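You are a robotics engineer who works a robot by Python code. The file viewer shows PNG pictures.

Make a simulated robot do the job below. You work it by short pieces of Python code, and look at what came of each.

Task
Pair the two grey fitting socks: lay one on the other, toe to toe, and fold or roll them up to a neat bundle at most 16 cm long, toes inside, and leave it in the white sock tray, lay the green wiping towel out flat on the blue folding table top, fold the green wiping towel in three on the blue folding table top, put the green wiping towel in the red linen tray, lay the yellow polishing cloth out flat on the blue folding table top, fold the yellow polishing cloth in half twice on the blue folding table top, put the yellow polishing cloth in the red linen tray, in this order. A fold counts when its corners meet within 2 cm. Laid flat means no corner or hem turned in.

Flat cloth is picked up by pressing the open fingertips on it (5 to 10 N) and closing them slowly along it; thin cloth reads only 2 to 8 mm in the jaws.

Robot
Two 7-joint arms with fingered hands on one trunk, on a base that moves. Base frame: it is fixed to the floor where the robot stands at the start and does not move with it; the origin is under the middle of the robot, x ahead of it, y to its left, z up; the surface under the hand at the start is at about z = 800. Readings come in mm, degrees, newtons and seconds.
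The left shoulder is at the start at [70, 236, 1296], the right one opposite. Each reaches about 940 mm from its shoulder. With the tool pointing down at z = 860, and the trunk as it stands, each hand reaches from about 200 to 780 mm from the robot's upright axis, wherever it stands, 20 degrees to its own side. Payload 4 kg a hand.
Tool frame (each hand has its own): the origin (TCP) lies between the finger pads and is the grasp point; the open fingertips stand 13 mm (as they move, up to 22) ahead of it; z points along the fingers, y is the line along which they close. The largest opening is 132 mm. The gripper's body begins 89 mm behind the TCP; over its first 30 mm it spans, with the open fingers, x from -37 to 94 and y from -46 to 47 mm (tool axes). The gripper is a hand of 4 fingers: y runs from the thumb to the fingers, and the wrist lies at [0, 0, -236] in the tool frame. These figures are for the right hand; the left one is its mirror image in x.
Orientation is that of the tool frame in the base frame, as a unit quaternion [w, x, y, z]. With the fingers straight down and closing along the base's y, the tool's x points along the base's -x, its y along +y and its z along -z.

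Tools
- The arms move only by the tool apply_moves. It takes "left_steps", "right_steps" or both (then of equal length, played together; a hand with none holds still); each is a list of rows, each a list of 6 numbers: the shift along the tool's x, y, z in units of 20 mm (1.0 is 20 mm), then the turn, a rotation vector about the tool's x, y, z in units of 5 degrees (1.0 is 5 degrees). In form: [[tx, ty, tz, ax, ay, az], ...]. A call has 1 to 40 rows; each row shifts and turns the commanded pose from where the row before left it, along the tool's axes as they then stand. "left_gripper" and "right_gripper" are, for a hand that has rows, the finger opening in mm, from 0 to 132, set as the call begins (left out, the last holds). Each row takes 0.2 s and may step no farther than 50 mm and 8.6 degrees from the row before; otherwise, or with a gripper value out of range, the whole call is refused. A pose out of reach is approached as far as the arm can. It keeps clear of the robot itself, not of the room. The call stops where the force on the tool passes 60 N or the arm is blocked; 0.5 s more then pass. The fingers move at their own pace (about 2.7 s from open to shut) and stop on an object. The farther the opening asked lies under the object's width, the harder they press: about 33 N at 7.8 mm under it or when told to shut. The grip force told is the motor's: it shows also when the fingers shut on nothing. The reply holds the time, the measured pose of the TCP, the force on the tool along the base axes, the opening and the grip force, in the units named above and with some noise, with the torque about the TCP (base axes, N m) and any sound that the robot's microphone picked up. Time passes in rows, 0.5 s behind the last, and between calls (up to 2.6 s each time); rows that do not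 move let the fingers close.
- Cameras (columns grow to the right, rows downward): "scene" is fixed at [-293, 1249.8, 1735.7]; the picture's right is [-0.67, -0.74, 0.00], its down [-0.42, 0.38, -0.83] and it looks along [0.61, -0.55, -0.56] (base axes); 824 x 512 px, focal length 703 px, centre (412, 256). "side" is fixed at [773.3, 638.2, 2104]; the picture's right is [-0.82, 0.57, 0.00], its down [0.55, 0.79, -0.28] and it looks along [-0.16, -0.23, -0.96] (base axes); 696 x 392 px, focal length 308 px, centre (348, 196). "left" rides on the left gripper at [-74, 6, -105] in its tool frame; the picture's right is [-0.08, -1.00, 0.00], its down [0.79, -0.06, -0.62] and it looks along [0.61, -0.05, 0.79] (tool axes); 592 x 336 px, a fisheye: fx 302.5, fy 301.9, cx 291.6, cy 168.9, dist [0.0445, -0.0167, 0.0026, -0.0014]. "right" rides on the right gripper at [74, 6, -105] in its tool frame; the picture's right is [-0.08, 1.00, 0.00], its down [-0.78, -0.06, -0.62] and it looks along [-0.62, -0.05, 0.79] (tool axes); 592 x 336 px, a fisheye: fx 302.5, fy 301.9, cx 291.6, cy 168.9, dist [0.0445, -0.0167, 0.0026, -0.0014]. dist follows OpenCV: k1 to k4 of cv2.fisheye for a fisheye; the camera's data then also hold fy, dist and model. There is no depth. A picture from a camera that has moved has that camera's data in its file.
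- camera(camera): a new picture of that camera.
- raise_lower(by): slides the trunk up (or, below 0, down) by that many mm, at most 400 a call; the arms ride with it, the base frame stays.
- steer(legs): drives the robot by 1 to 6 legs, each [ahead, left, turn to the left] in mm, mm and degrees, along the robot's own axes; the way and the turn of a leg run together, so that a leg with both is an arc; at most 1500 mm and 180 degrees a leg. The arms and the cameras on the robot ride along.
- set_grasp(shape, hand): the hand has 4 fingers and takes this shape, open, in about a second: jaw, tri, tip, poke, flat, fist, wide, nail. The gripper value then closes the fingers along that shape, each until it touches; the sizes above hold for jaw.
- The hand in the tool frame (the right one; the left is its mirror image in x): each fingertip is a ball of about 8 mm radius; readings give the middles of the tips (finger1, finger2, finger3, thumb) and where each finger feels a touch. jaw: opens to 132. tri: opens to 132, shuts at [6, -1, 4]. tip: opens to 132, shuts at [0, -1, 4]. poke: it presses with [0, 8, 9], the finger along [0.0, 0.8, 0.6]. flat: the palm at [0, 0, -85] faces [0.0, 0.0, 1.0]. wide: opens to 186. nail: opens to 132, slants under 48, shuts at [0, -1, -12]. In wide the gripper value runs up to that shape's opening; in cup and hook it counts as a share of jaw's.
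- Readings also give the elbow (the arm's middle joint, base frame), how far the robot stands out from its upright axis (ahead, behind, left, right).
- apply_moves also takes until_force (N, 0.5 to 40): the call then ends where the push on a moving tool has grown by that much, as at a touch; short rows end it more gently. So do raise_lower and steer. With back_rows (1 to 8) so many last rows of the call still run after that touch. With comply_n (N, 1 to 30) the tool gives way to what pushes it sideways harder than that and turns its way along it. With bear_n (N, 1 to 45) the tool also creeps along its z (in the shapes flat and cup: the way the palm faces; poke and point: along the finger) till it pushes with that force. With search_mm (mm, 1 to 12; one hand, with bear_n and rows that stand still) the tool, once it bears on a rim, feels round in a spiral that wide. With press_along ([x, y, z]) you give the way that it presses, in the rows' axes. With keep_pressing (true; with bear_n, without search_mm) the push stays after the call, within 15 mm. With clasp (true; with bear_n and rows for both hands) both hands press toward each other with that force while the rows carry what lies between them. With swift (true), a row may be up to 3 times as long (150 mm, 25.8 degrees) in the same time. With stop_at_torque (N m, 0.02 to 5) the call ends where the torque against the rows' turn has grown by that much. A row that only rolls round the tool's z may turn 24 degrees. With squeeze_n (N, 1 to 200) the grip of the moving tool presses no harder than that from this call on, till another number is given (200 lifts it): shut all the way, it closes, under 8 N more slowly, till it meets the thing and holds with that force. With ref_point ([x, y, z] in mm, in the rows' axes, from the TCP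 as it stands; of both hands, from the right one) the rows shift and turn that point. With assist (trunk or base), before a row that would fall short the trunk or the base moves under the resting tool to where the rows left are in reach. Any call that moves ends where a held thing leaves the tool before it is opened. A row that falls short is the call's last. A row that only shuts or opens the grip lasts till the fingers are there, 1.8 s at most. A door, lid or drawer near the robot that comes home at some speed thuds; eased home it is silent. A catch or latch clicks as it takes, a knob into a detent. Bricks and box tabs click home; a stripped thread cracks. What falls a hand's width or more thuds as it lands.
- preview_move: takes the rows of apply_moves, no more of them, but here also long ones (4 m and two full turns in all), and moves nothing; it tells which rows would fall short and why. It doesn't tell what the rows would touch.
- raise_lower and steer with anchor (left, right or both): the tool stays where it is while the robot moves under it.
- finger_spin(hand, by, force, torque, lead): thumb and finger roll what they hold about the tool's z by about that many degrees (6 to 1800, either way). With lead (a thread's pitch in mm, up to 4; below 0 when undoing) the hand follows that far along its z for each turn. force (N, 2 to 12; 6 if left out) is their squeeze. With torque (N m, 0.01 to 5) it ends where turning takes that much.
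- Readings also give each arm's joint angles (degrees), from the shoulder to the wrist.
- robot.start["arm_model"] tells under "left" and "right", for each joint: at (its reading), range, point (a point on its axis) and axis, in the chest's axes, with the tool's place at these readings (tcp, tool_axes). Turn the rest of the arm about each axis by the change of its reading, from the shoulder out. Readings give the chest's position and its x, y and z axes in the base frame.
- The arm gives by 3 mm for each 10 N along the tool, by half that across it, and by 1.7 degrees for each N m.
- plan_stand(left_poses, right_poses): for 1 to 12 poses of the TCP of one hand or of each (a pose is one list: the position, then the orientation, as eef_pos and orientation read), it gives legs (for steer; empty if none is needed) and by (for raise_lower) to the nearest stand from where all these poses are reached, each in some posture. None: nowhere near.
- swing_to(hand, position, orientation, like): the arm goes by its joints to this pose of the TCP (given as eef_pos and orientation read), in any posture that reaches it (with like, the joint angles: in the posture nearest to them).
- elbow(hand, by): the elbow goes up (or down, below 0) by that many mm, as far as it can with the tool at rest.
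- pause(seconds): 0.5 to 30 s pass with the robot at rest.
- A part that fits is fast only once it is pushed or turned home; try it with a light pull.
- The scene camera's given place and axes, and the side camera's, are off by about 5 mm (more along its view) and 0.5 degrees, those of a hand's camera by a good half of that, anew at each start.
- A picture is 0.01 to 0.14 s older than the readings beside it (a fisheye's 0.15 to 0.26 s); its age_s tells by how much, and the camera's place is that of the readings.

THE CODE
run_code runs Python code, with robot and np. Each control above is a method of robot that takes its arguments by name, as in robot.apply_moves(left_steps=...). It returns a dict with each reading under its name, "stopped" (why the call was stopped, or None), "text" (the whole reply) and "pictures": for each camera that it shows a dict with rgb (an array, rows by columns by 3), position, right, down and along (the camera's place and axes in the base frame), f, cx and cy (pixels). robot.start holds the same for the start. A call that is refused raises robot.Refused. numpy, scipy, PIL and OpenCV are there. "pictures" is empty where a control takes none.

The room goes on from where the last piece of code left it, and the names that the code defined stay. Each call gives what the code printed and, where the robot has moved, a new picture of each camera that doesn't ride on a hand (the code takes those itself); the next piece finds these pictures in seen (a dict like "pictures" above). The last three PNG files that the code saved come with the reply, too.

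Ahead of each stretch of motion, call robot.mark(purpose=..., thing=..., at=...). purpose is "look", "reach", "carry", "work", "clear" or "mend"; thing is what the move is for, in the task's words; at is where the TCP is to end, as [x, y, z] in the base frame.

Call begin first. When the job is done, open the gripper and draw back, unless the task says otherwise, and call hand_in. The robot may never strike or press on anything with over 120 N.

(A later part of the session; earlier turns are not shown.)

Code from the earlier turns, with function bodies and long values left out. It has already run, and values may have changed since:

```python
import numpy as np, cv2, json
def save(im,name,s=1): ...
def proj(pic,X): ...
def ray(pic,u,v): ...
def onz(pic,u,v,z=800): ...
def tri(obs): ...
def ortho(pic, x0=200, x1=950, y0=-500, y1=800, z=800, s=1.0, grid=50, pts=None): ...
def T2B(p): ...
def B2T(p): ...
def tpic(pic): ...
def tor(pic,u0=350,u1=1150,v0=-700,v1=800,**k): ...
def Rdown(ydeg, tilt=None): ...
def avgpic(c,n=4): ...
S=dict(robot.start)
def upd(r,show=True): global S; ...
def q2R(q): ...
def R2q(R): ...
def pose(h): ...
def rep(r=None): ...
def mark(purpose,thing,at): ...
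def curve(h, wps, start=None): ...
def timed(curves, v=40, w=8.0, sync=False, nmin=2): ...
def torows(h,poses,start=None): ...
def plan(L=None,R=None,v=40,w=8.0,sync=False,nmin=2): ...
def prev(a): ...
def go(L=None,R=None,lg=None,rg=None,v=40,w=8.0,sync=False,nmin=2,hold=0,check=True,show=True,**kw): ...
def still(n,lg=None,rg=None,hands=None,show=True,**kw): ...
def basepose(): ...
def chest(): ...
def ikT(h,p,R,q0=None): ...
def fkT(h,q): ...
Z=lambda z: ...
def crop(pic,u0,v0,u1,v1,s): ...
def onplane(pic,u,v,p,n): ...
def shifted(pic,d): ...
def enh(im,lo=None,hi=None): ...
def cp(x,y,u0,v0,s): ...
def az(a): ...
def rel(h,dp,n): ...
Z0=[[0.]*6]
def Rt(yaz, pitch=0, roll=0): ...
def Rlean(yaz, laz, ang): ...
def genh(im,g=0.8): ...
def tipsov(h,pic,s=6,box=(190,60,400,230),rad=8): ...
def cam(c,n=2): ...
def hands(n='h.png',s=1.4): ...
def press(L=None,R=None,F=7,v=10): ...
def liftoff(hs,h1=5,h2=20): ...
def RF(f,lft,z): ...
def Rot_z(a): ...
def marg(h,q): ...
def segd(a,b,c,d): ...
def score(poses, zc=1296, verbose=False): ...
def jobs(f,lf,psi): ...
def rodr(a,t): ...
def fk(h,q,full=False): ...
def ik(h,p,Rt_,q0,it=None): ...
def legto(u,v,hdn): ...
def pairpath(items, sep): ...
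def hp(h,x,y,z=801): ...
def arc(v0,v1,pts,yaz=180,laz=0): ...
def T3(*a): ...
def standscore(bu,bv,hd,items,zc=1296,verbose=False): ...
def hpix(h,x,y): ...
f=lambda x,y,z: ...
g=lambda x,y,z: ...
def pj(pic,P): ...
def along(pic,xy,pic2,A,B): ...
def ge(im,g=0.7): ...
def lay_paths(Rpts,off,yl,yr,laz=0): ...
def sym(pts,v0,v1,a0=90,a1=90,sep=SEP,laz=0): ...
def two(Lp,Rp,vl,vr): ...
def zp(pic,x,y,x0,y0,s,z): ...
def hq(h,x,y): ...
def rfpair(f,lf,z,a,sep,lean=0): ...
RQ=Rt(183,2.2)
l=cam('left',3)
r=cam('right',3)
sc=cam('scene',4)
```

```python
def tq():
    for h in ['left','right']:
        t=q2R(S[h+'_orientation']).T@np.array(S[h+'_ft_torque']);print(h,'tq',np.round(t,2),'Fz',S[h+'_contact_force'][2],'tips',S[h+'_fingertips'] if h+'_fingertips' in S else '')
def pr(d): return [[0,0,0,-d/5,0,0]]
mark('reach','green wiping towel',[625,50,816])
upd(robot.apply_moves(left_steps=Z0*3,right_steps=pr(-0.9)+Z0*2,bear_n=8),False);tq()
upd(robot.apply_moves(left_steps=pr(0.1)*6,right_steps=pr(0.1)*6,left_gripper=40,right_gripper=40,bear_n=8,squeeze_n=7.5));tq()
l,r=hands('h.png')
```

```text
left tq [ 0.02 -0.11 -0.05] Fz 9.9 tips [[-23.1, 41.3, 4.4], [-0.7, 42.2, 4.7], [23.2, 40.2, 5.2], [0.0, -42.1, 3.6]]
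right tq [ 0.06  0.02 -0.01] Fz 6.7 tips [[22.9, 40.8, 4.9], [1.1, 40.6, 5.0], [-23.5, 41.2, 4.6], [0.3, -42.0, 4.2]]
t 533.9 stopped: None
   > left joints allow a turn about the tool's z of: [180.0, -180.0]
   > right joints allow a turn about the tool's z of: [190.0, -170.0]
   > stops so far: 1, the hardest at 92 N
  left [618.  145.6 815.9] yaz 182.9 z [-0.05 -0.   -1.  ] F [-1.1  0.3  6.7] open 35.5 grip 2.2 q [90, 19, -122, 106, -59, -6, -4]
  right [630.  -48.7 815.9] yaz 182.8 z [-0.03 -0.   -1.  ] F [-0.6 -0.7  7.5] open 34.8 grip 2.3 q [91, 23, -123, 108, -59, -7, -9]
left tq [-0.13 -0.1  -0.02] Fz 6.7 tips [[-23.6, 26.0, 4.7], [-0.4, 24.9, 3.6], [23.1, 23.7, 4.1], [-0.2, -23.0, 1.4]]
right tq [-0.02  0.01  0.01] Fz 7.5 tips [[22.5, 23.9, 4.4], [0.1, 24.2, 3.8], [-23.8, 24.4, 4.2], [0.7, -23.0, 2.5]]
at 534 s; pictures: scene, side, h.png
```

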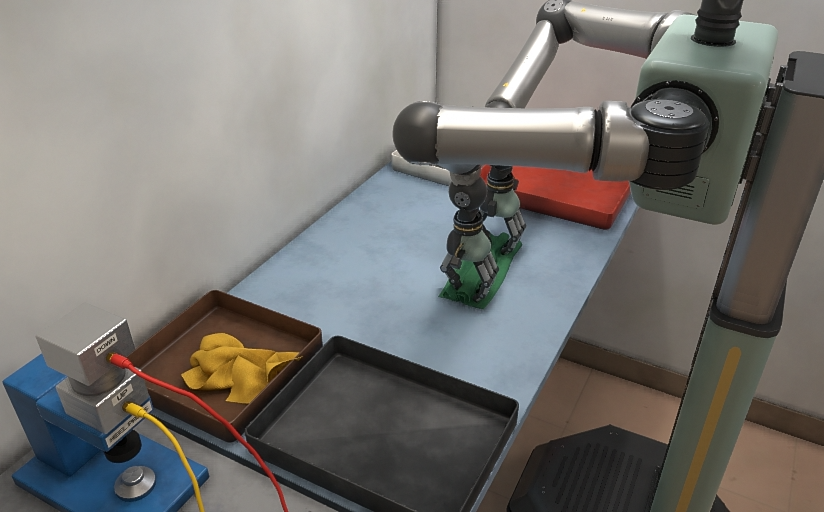

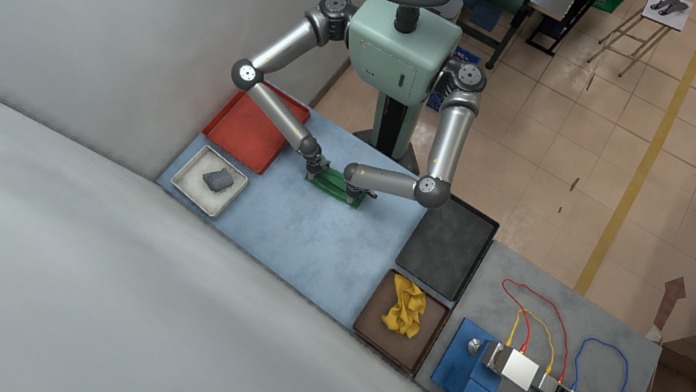

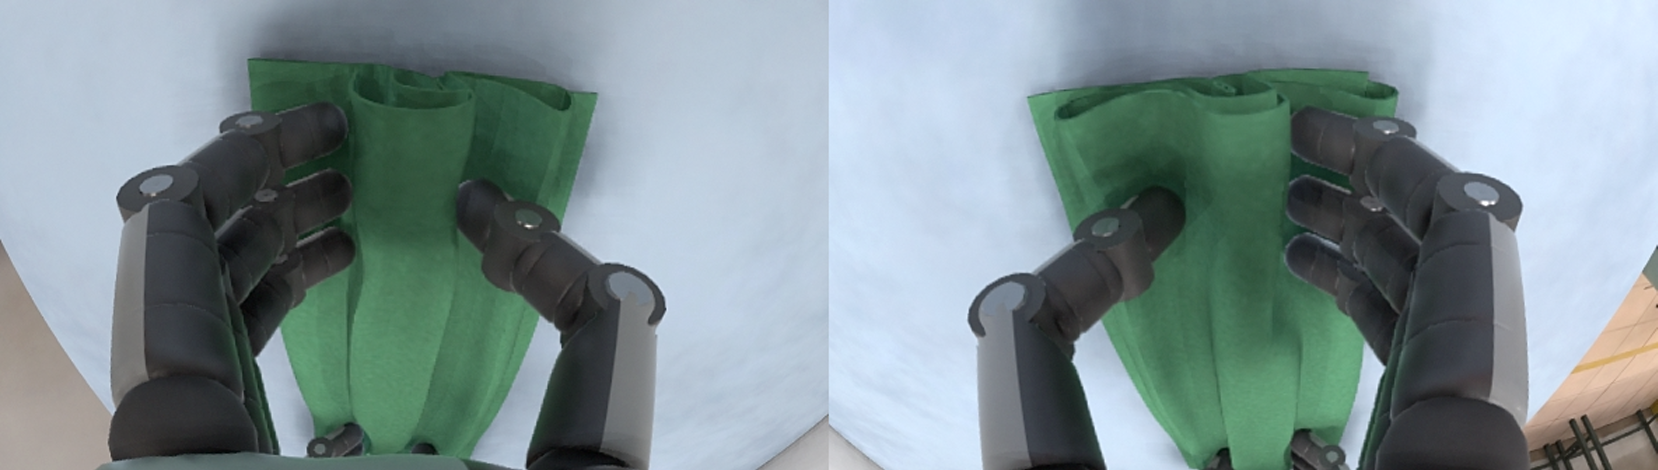

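```python
upd(robot.apply_moves(left_steps=pr(1.0)*2+pr(0.25)*8,right_steps=pr(0.4)*2+pr(0.25)*8,left_gripper=0,right_gripper=0,bear_n=7,squeeze_n=7.8));tq()
l,r=hands('h.png')
sc=cam('scene',2)
save(genh(crop(sc,410,210,560,330,7),0.75),'sc.png')
```

```text
t 536.4 stopped: None
   > left joints allow a turn about the tool's z of: [170.0, -180.0]
   > right joints allow a turn about the tool's z of: [190.0, -170.0]
   > stops so far: 1, the hardest at 92 N
  left [618.4 144.8 815.1] yaz 183.1 z [-0.11 -0.01 -0.99] F [0.9 0.4 7.7] open 18.1 grip 7.3 q [90, 19, -121, 103, -60, -1, -6]
  right [631.7 -47.7 815.6] yaz 183.1 z [-0.07 -0.   -1.  ] F [ 0.4 -0.4  7.7] open 17.3 grip 7.4 q [90, 23, -123, 106, -59, -4, -11]
left tq [ 0.03 -0.06 -0.03] Fz 7.7 tips [[-23.5, 14.9, 4.1], [-0.6, 15.5, 5.0], [23.1, 14.0, 4.0], [-0.2, -13.9, 1.3]]
right tq [0.08 0.01 0.01] Fz 7.7 tips [[23.5, 15.5, 3.8], [0.3, 16.2, 4.9], [-23.0, 14.2, 5.8], [-0.8, -15.2, 2.1]]
at 536 s; pictures: scene, side, h.png, sc.png
```

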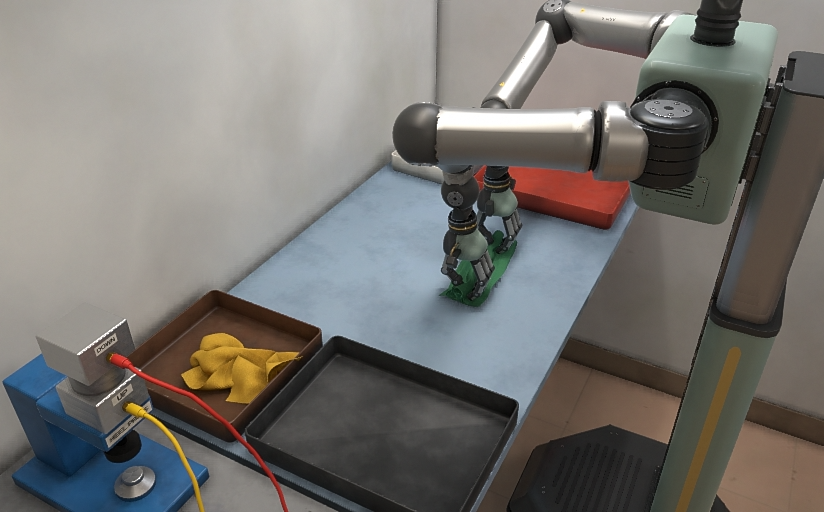

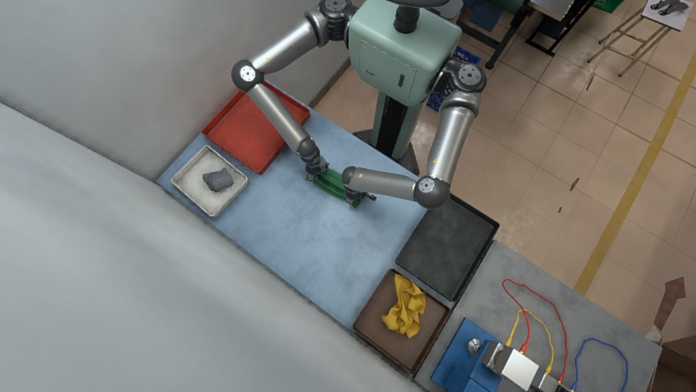

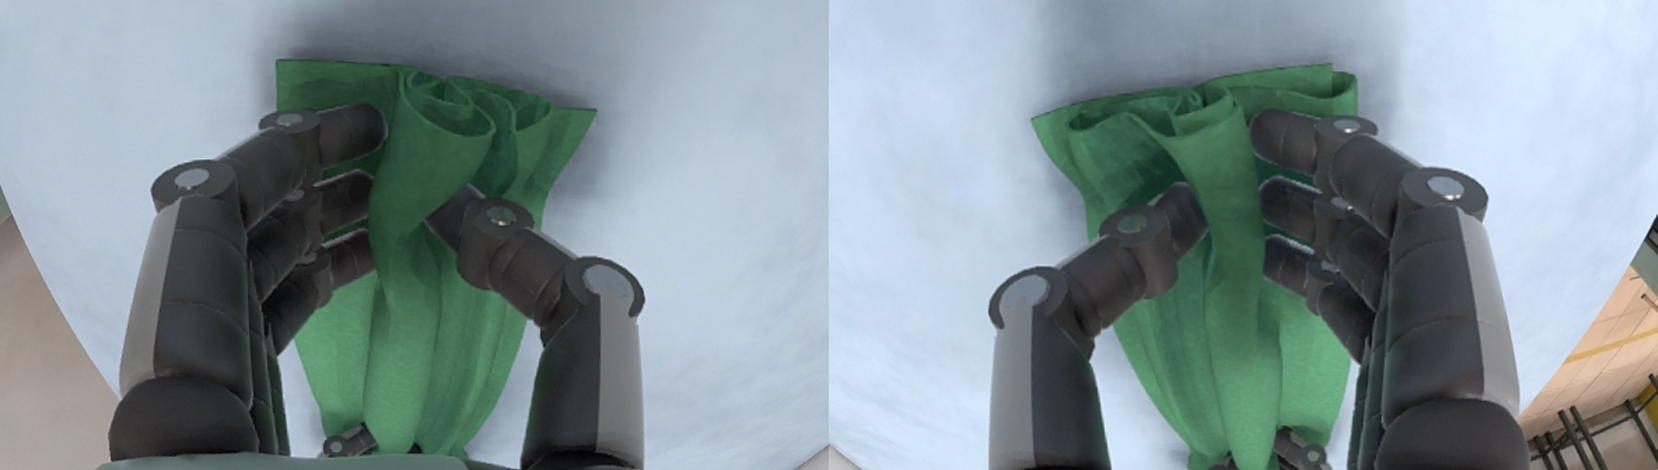

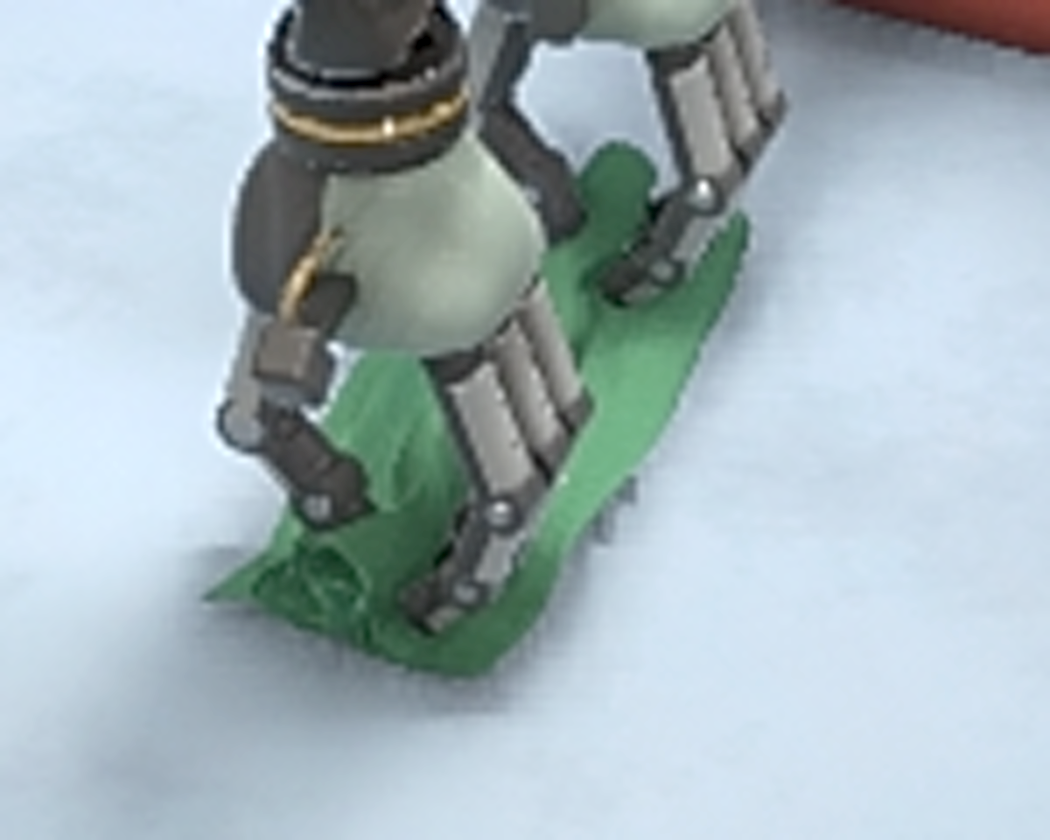

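```python
mark('carry','green wiping towel',[625,50,865])
a={h+'_steps':rel(h,Z(3),3)+Z0+rel(h,Z(7),2)+rel(h,Z(38),4) for h in ['left','right']}
upd(robot.apply_moves(**a));tq()
l,r=hands('h.png')
sc=cam('scene',1)
save(genh(crop(sc,410,190,560,330,7),0.75),'sc.png')
```

```text
t 539.1 stopped: None
   > left joints allow a turn about the tool's z of: [180.0, -180.0]
   > right joints allow a turn about the tool's z of: [180.0, -170.0]
   > stops so far: 1, the hardest at 92 N
  left [618.2 145.6 860.6] yaz 182.9 z [-0.12 -0.01 -0.99] F [-0.4 -0.6 -0.9] open 12.5 grip 8.1 q [94, 21, -118, 108, -63, 2, -3]
  right [632.7 -47.8 858.7] yaz 183.2 z [-0.08 -0.01 -1.  ] F [0.2 1.  0.1] open 8.9 grip 7.9 q [95, 24, -120, 110, -63, 0, -8]
left tq [ 0.03 -0.01  0.01] Fz -0.9 tips [[-22.8, 11.6, 3.9], [-0.4, 15.8, 6.0], [23.2, 10.8, 4.0], [0.0, -12.1, 2.1]]
right tq [-0.01 -0.02 -0.05] Fz 0.1 tips [[23.1, 9.9, 4.2], [0.2, 12.1, 4.1], [-23.3, 9.9, 5.2], [0.0, -10.7, 2.2]]
at 540 s; pictures: scene, side, h.png, sc.png
```

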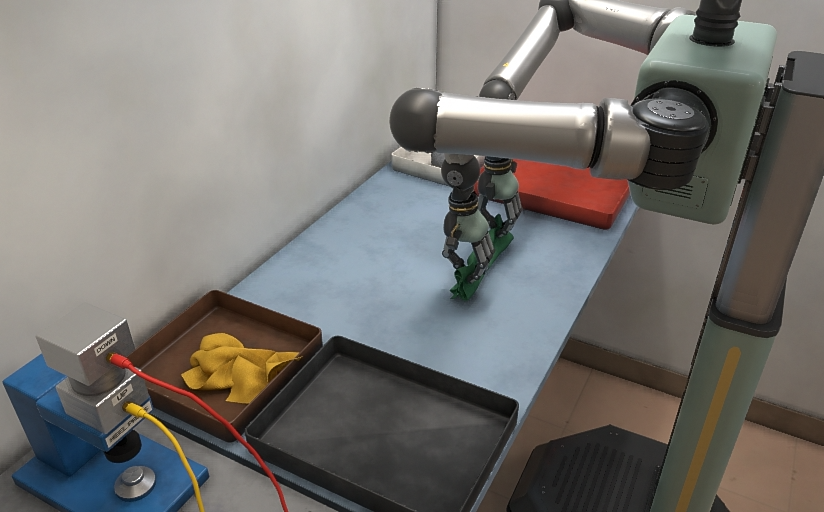

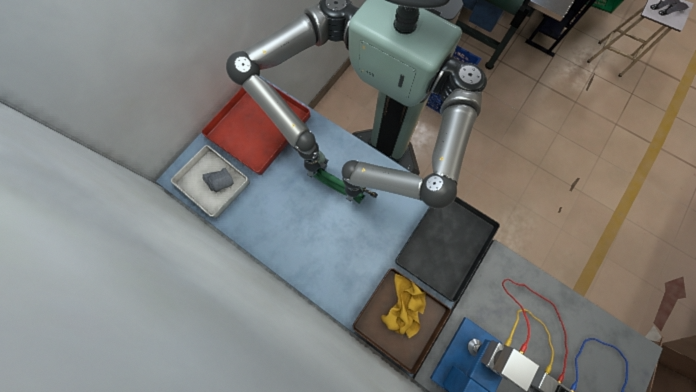

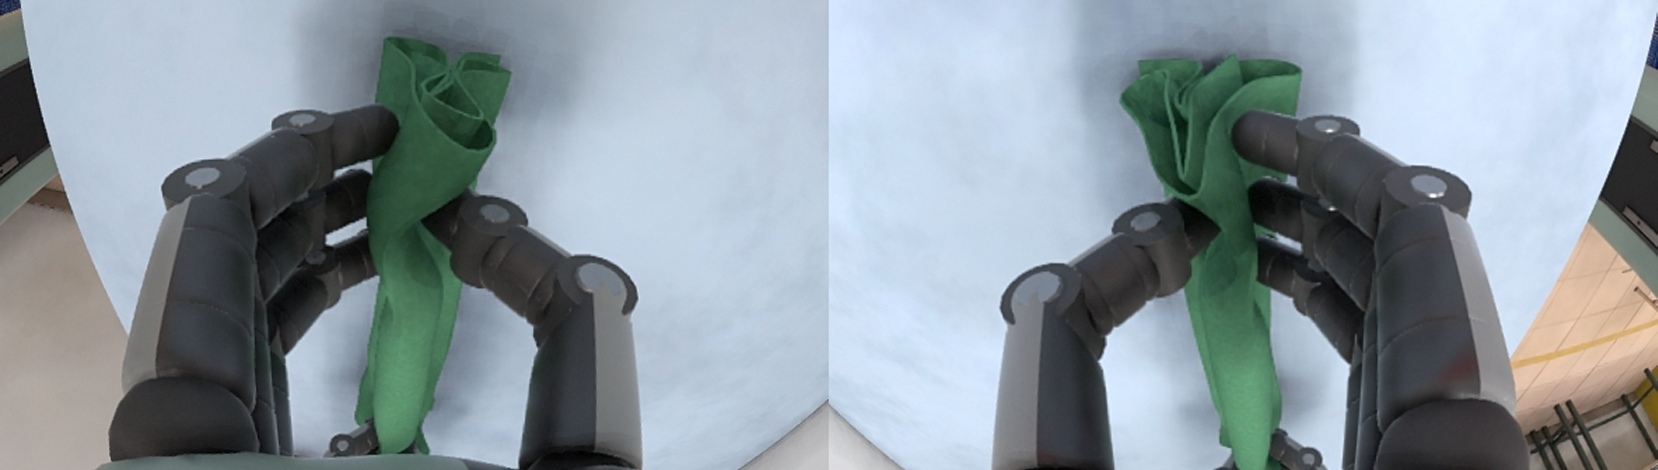

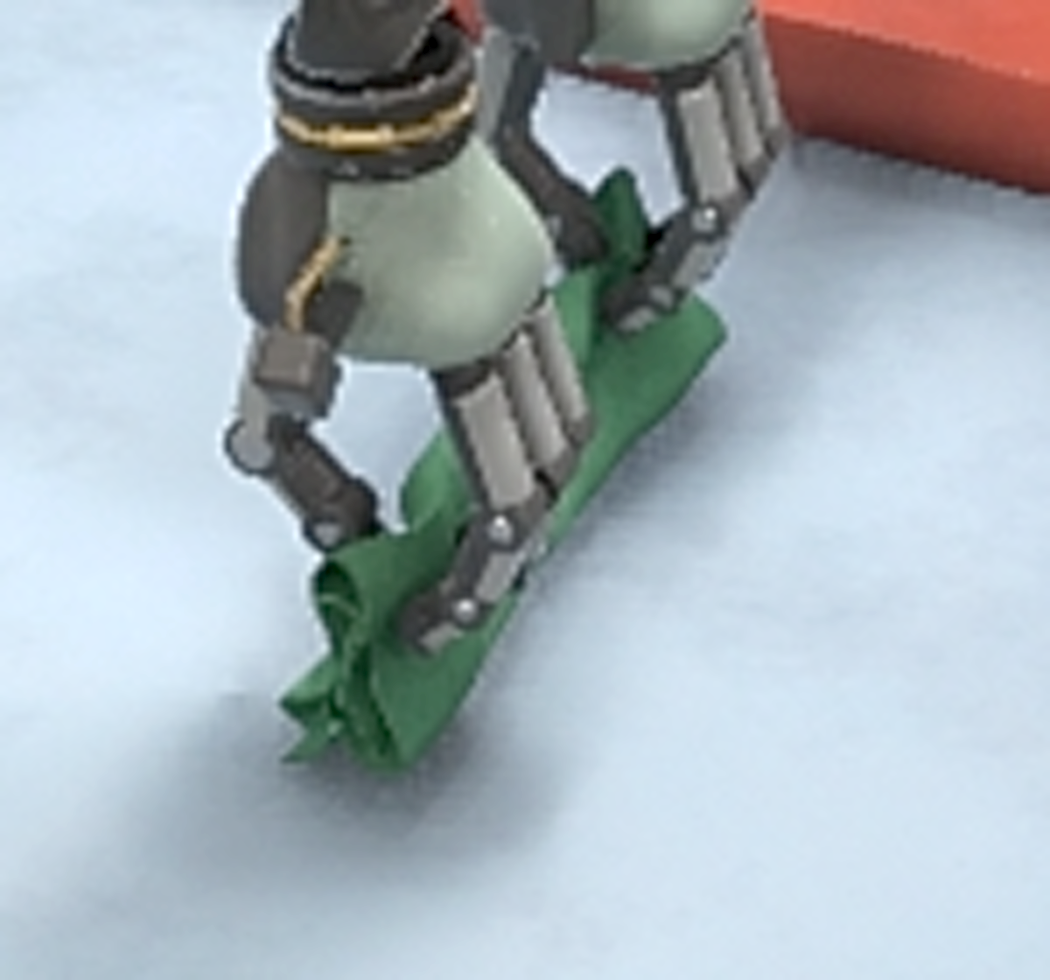

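```python
mark('carry','green wiping towel',[607,-345,930])
b,hd=basepose()
def rfp(f,lf,z,a,sep=193.5,pl=5,prr=3.5):
    c=RF(f,lf,z);A=a+hd
    return (c+sep/2*az(A),Rt(A+89,pl)),(c-sep/2*az(A),Rt(A+89,prr))
its=[rfp(445,20,895,84),rfp(485,80,925,68),rfp(516,136,935,55)]
go(L=[i[0] for i in its],R=[i[1] for i in its],v=30,w=6,sync=True,squeeze_n=6.5,show=False)
upd(robot.steer(legs=[legto(200,0,-55)]))
print(basepose());tq()
l,r=hands('h.png')
```

```text
t 545.5 stopped: None
   > stops so far: 1, the hardest at 92 N
  left [ 713.8 -335.9  934.3] yaz 90.0 z [-0.    0.09 -1.  ] F [-1.7  0.1  0. ] open 11.5 grip 6.4 q [106, 26, -127, 87, -66, 18, -68]
  right [ 519.9 -338.4  936.6] yaz 89.7 z [ 0.    0.06 -1.  ] F [1.8 0.1 0.3] open 5.8 grip 6.6 q [99, 3, -108, 94, -69, 10, 38]
(array([203.1,  -3.5]), -53.8)
left tq [0.02 0.01 0.  ] Fz 0.0 tips [[-22.8, 11.6, 3.9], [-0.4, 15.8, 6.0], [22.8, 10.8, 5.5], [0.0, -12.1, 2.1]]
right tq [0.01 0.01 0.03] Fz 0.3 tips [[22.9, 8.2, 4.3], [-0.2, 11.0, 4.6], [-23.3, 7.9, 4.4], [0.0, -10.7, 2.2]]
at 546 s; pictures: scene, side, h.png
```

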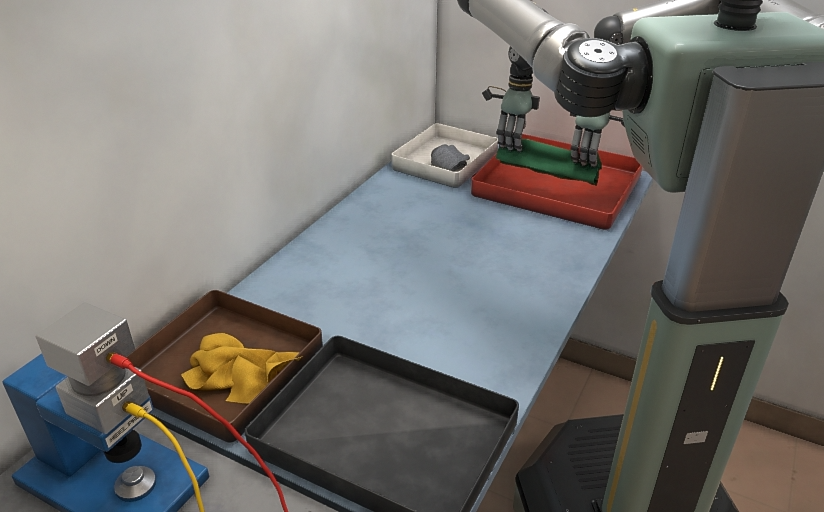

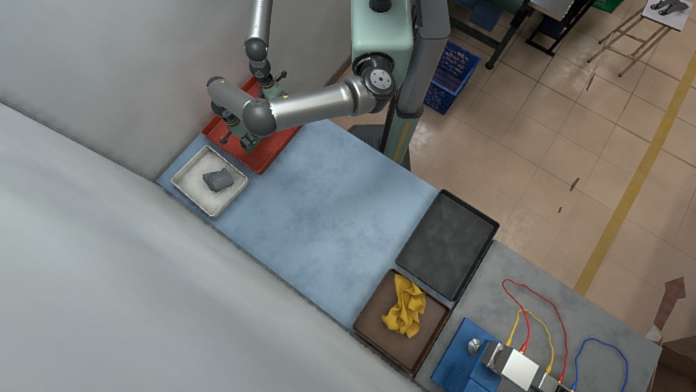

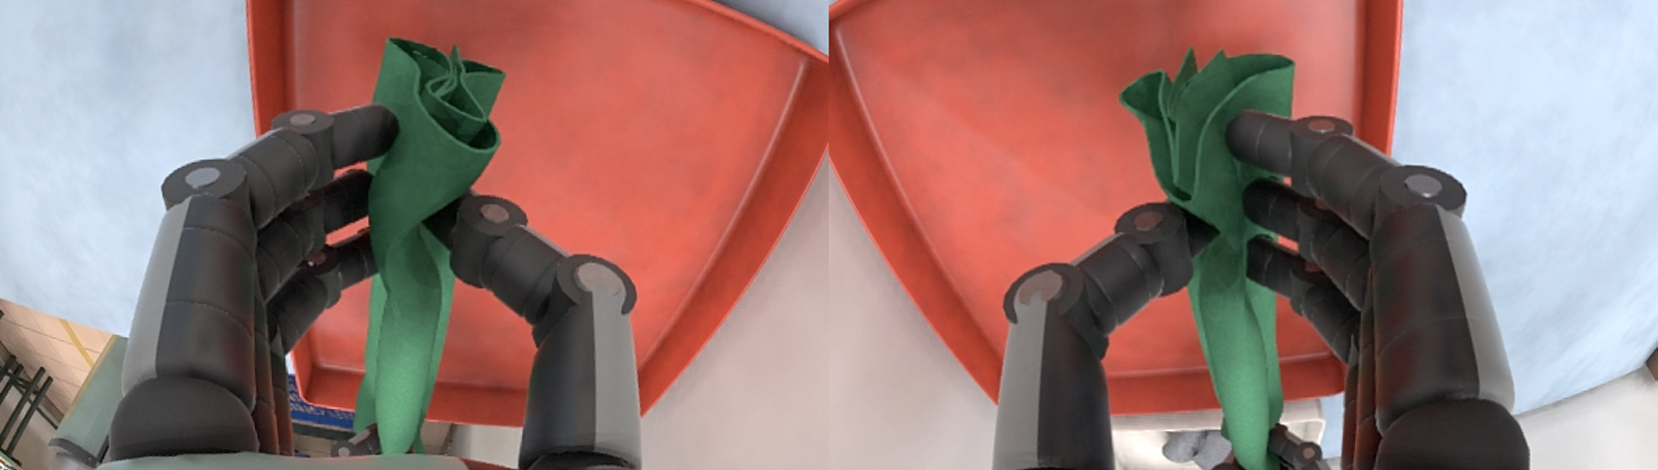

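```python
sc=cam('scene',1)
save(genh(crop(sc,480,110,630,210,9),0.7),'sc.png')
save(genh(np.hstack([crop(l,250,15,390,165,5.5),crop(r,190,15,350,165,5.5)]),0.6),'hz.png')
for P in [(750,-340,934),(750,-340,890),(483,-340,934),(483,-340,890),(483,-340,870)]: print(P,((pj(sc,P)-[480,110])+.5)*9)
```

```text
(750, -340, 934) [178.2 283.5]
(750, -340, 890) [168.3 418.5]
(483, -340, 934) [1070.1  476.1]
(483, -340, 890) [1046.7  616.5]
(483, -340, 870) [1036.8  678.6]
at 546 s; pictures: sc.png, hz.png
```

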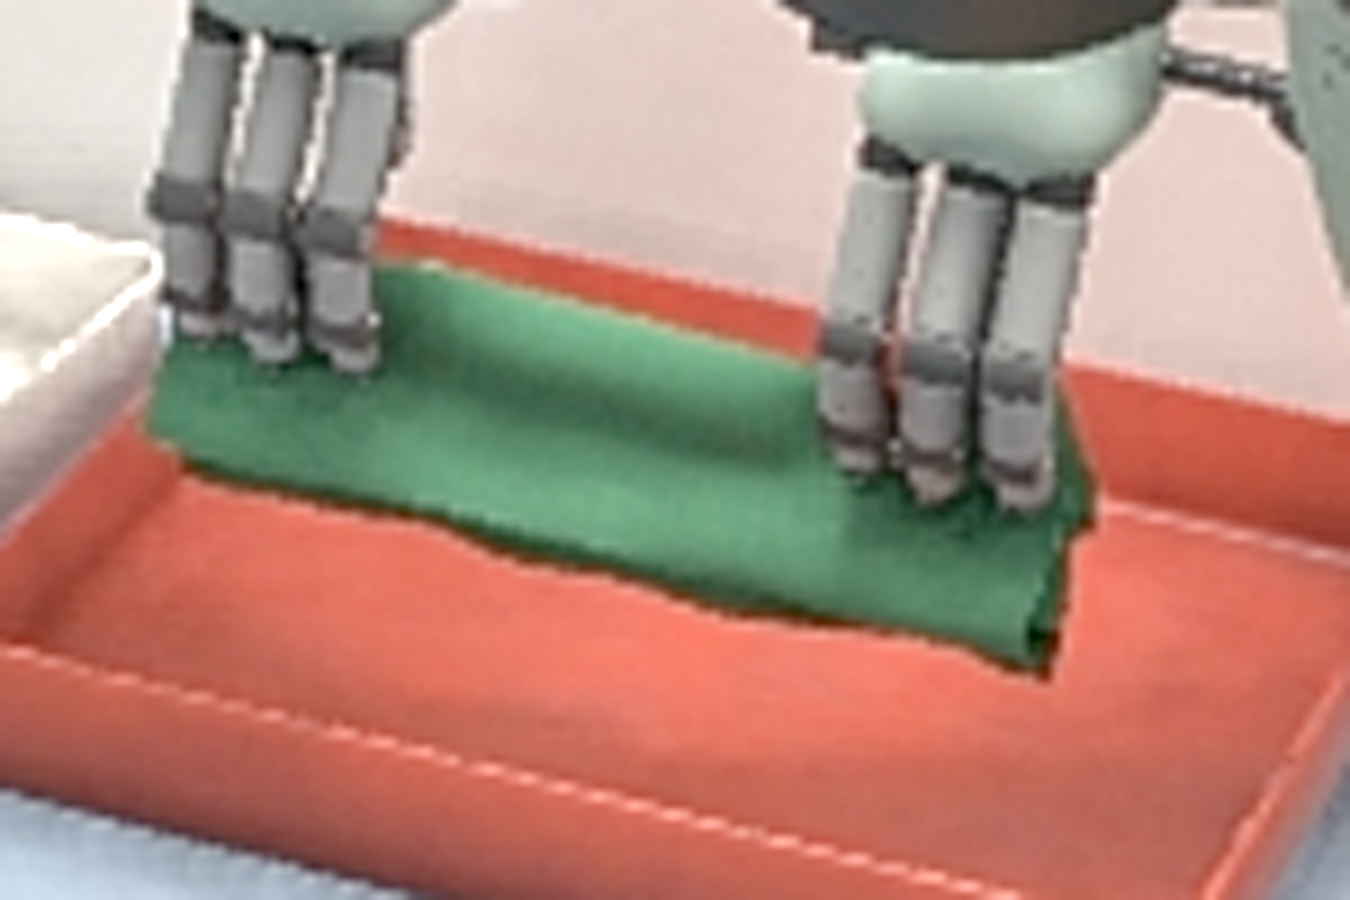

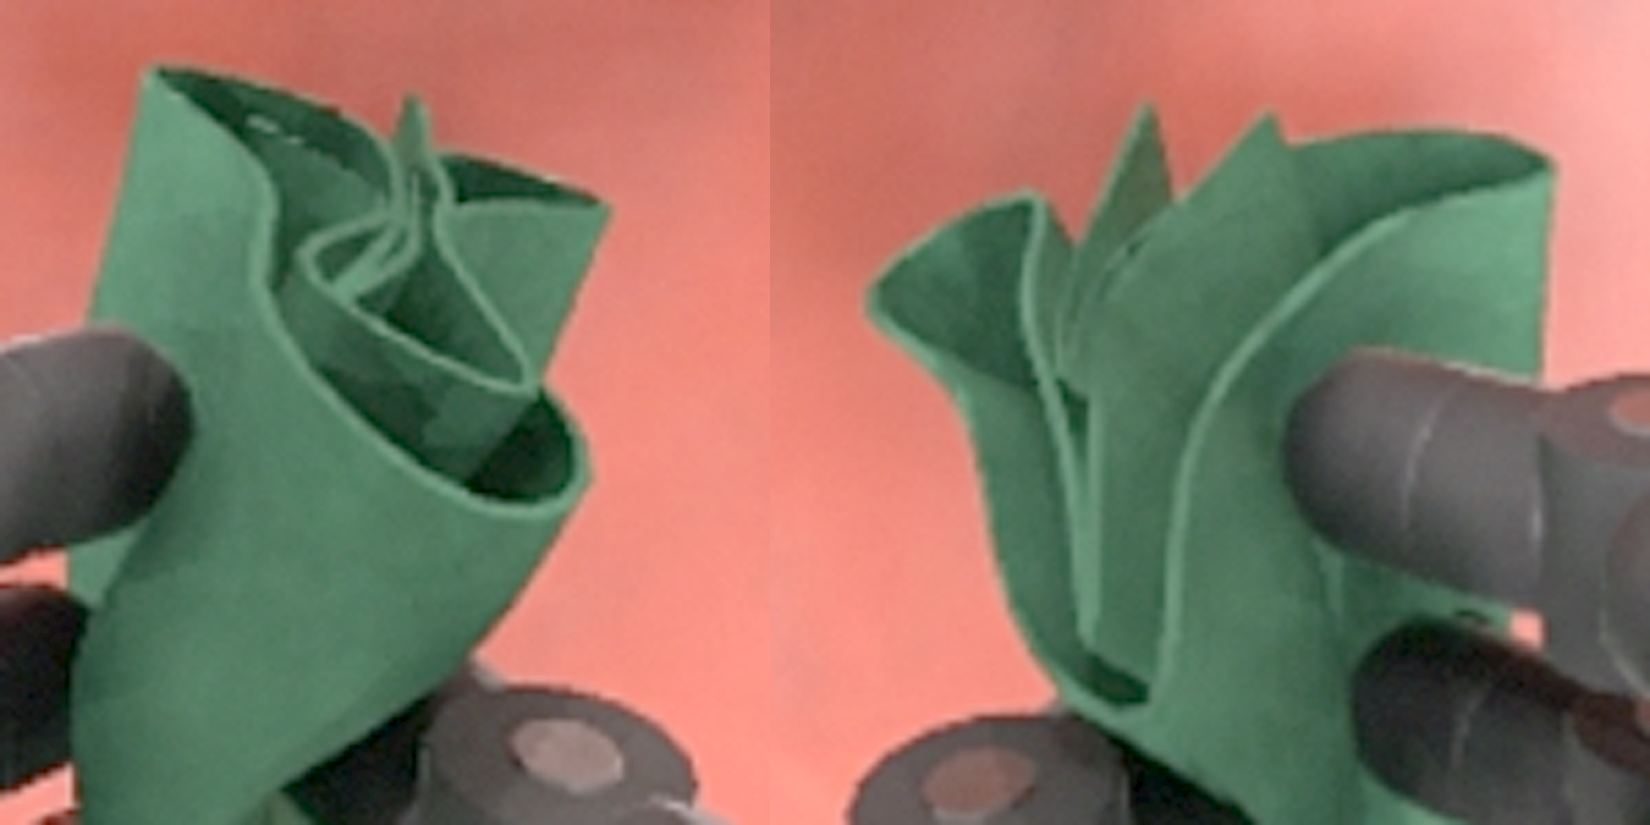

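```python
mark('carry','green wiping towel',[611,-345,832])
def tp(v,z,p): return ((707.5,v+1,z),Rt(90,p)),((514.5,v-1,z),Rt(90,p))
its=[tp(-360,905,-3),tp(-378,876,-9),tp(-372,865,-9),tp(-355,853,-7),tp(-340,844,-3),tp(-342,837,2),tp(-346,832,3)]
go(L=[i[0] for i in its],R=[i[1] for i in its],v=16,w=5,sync=True)
l,r=hands('h.png')
```

```text
t 549.2 stopped: None
   > left joints allow a turn about the tool's z of: [110.0, -250.0]
   > right joints allow a turn about the tool's z of: [150.0, -220.0]
   > stops so far: 1, the hardest at 92 N
  left [ 707.6 -346.2  832.1] yaz 89.9 z [-0.    0.05 -1.  ] F [-0.8 -0.5 -0.3] open 10.4 grip 6.3 q [94, 24, -128, 80, -58, 11, -68]
  right [ 514.1 -346.7  833.2] yaz 90.2 z [ 0.    0.06 -1.  ] F [-0.6  0.9  2.7] open 5.8 grip 6.4 q [88, 1, -116, 86, -62, 3, 32]
at 549 s; pictures: scene, side, h.png
```

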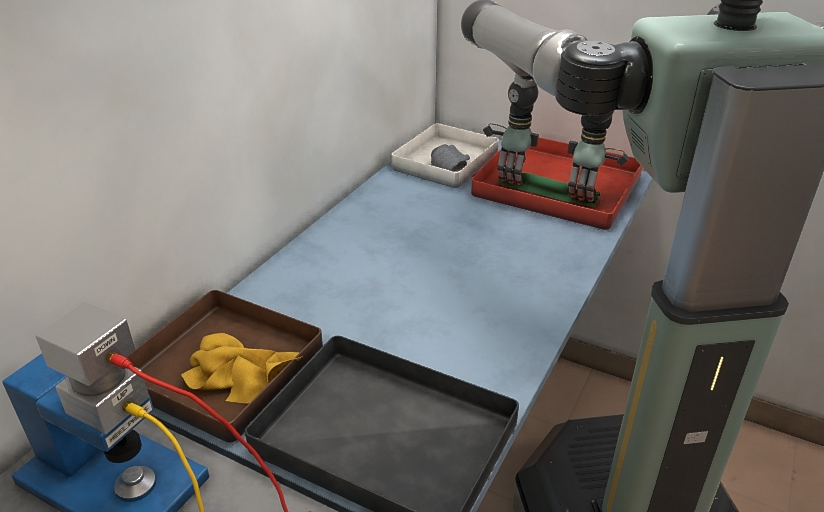

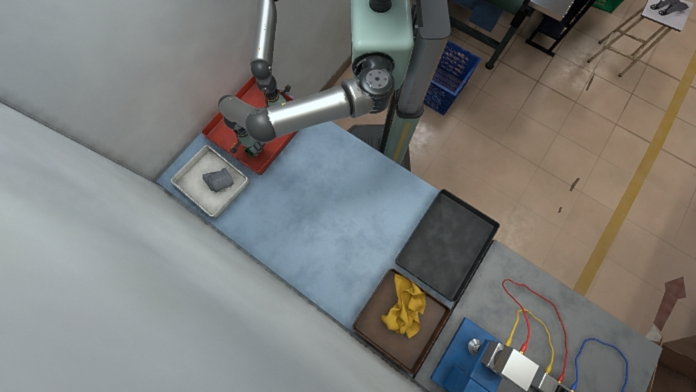

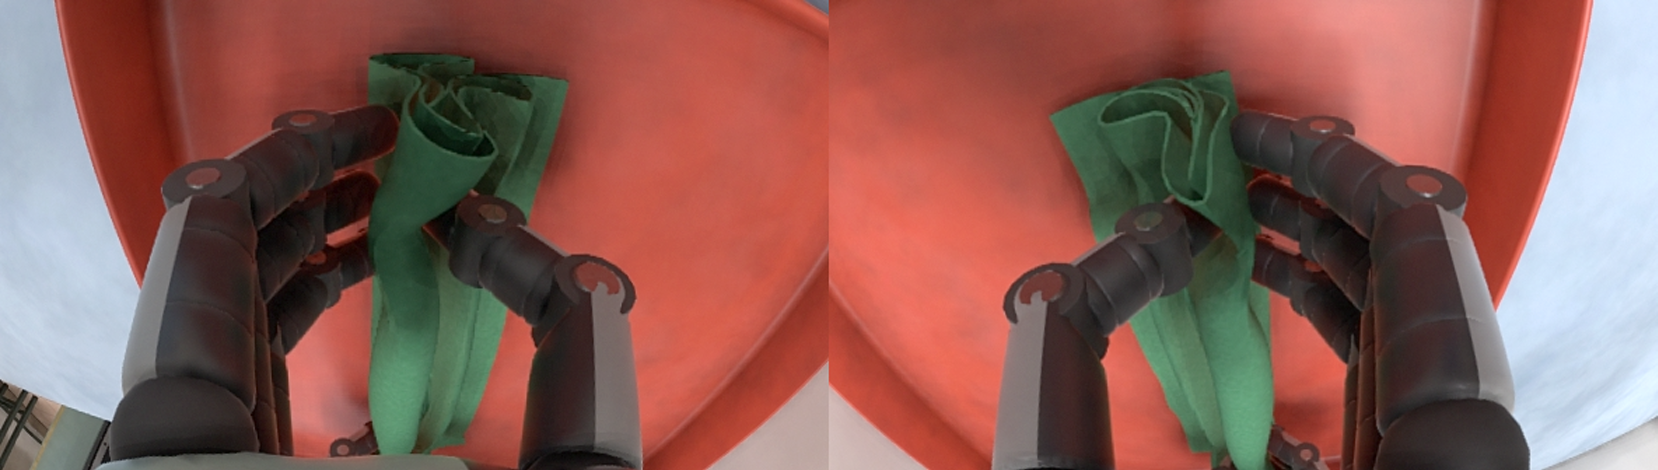

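```python
save(genh(np.hstack([crop(l,250,20,415,165,5),crop(r,145,20,310,165,5)]),0.5),'hz.png')
sc=cam('scene',2)
save(genh(crop(sc,480,140,630,230,9),0.7),'sc.png')
```

```text
at 549 s; pictures: hz.png, sc.png
```

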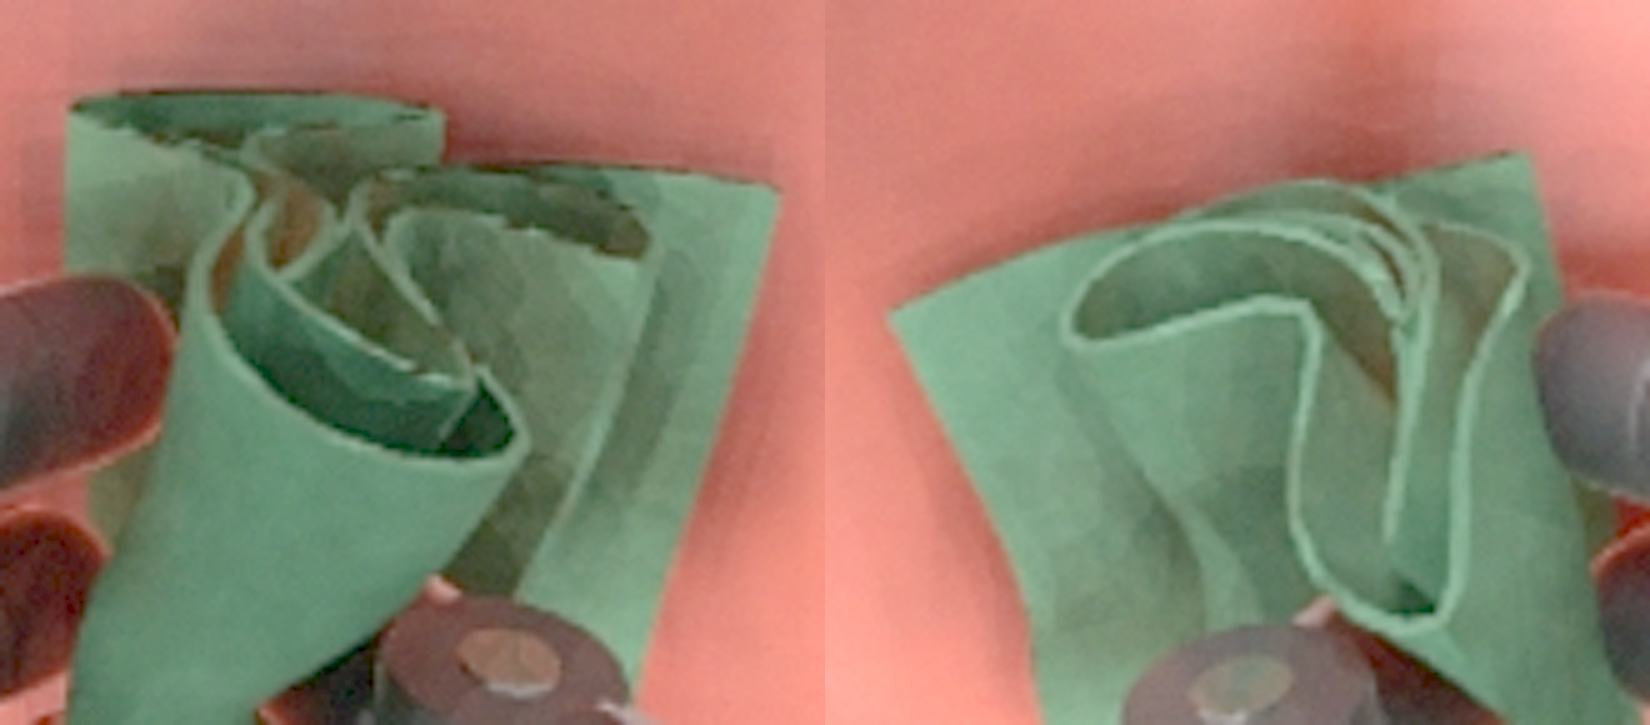

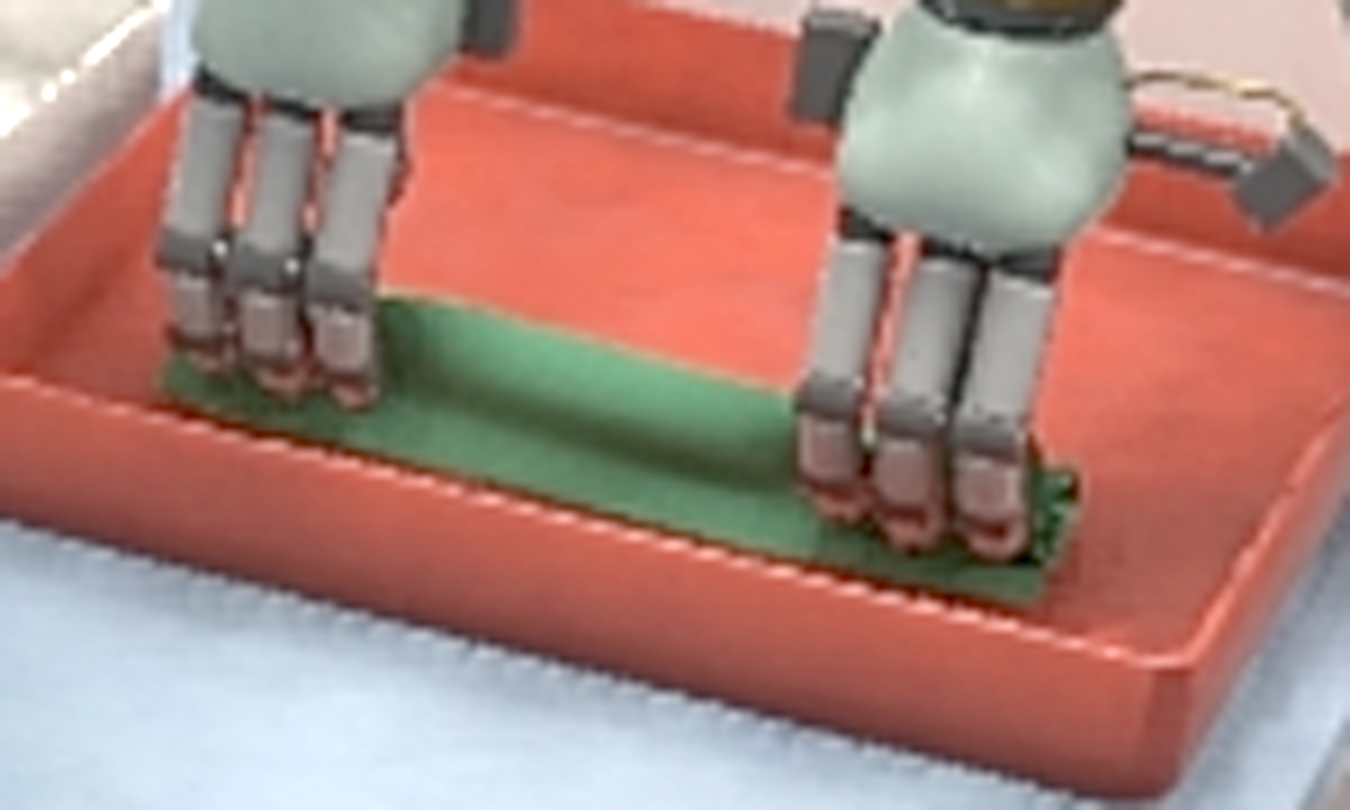

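```python
mark('carry','green wiping towel',[611,-368,838])
its=[tp(-347,843,7),tp(-354,848,11),tp(-366,843,12),tp(-374,836,9)]
go(L=[i[0] for i in its],R=[i[1] for i in its],v=10,w=4,sync=True)
l,r=hands('h.png')
save(genh(np.hstack([crop(l,220,20,420,170,4.1),crop(r,140,20,340,170,4.1)]),0.5),'hz.png')
```

```text
t 550.9 stopped: None
   > left joints allow a turn about the tool's z of: [110.0, -260.0]
   > right joints allow a turn about the tool's z of: [160.0, -210.0]
   > stops so far: 1, the hardest at 92 N
  left [ 706.9 -373.1  837.3] yaz 90.0 z [ 0.    0.16 -0.99] F [-0.8  0.2  2.1] open 8.2 grip 6.7 q [91, 14, -126, 64, -67, 18, -74]
  right [ 513.1 -377.3  835.9] yaz 90.0 z [-0.    0.15 -0.99] F [0.2 0.2 2.7] open 5.8 grip 6.1 q [89, 4, -117, 81, -60, 11, 25]
at 551 s; pictures: scene, side, h.png, hz.png
```

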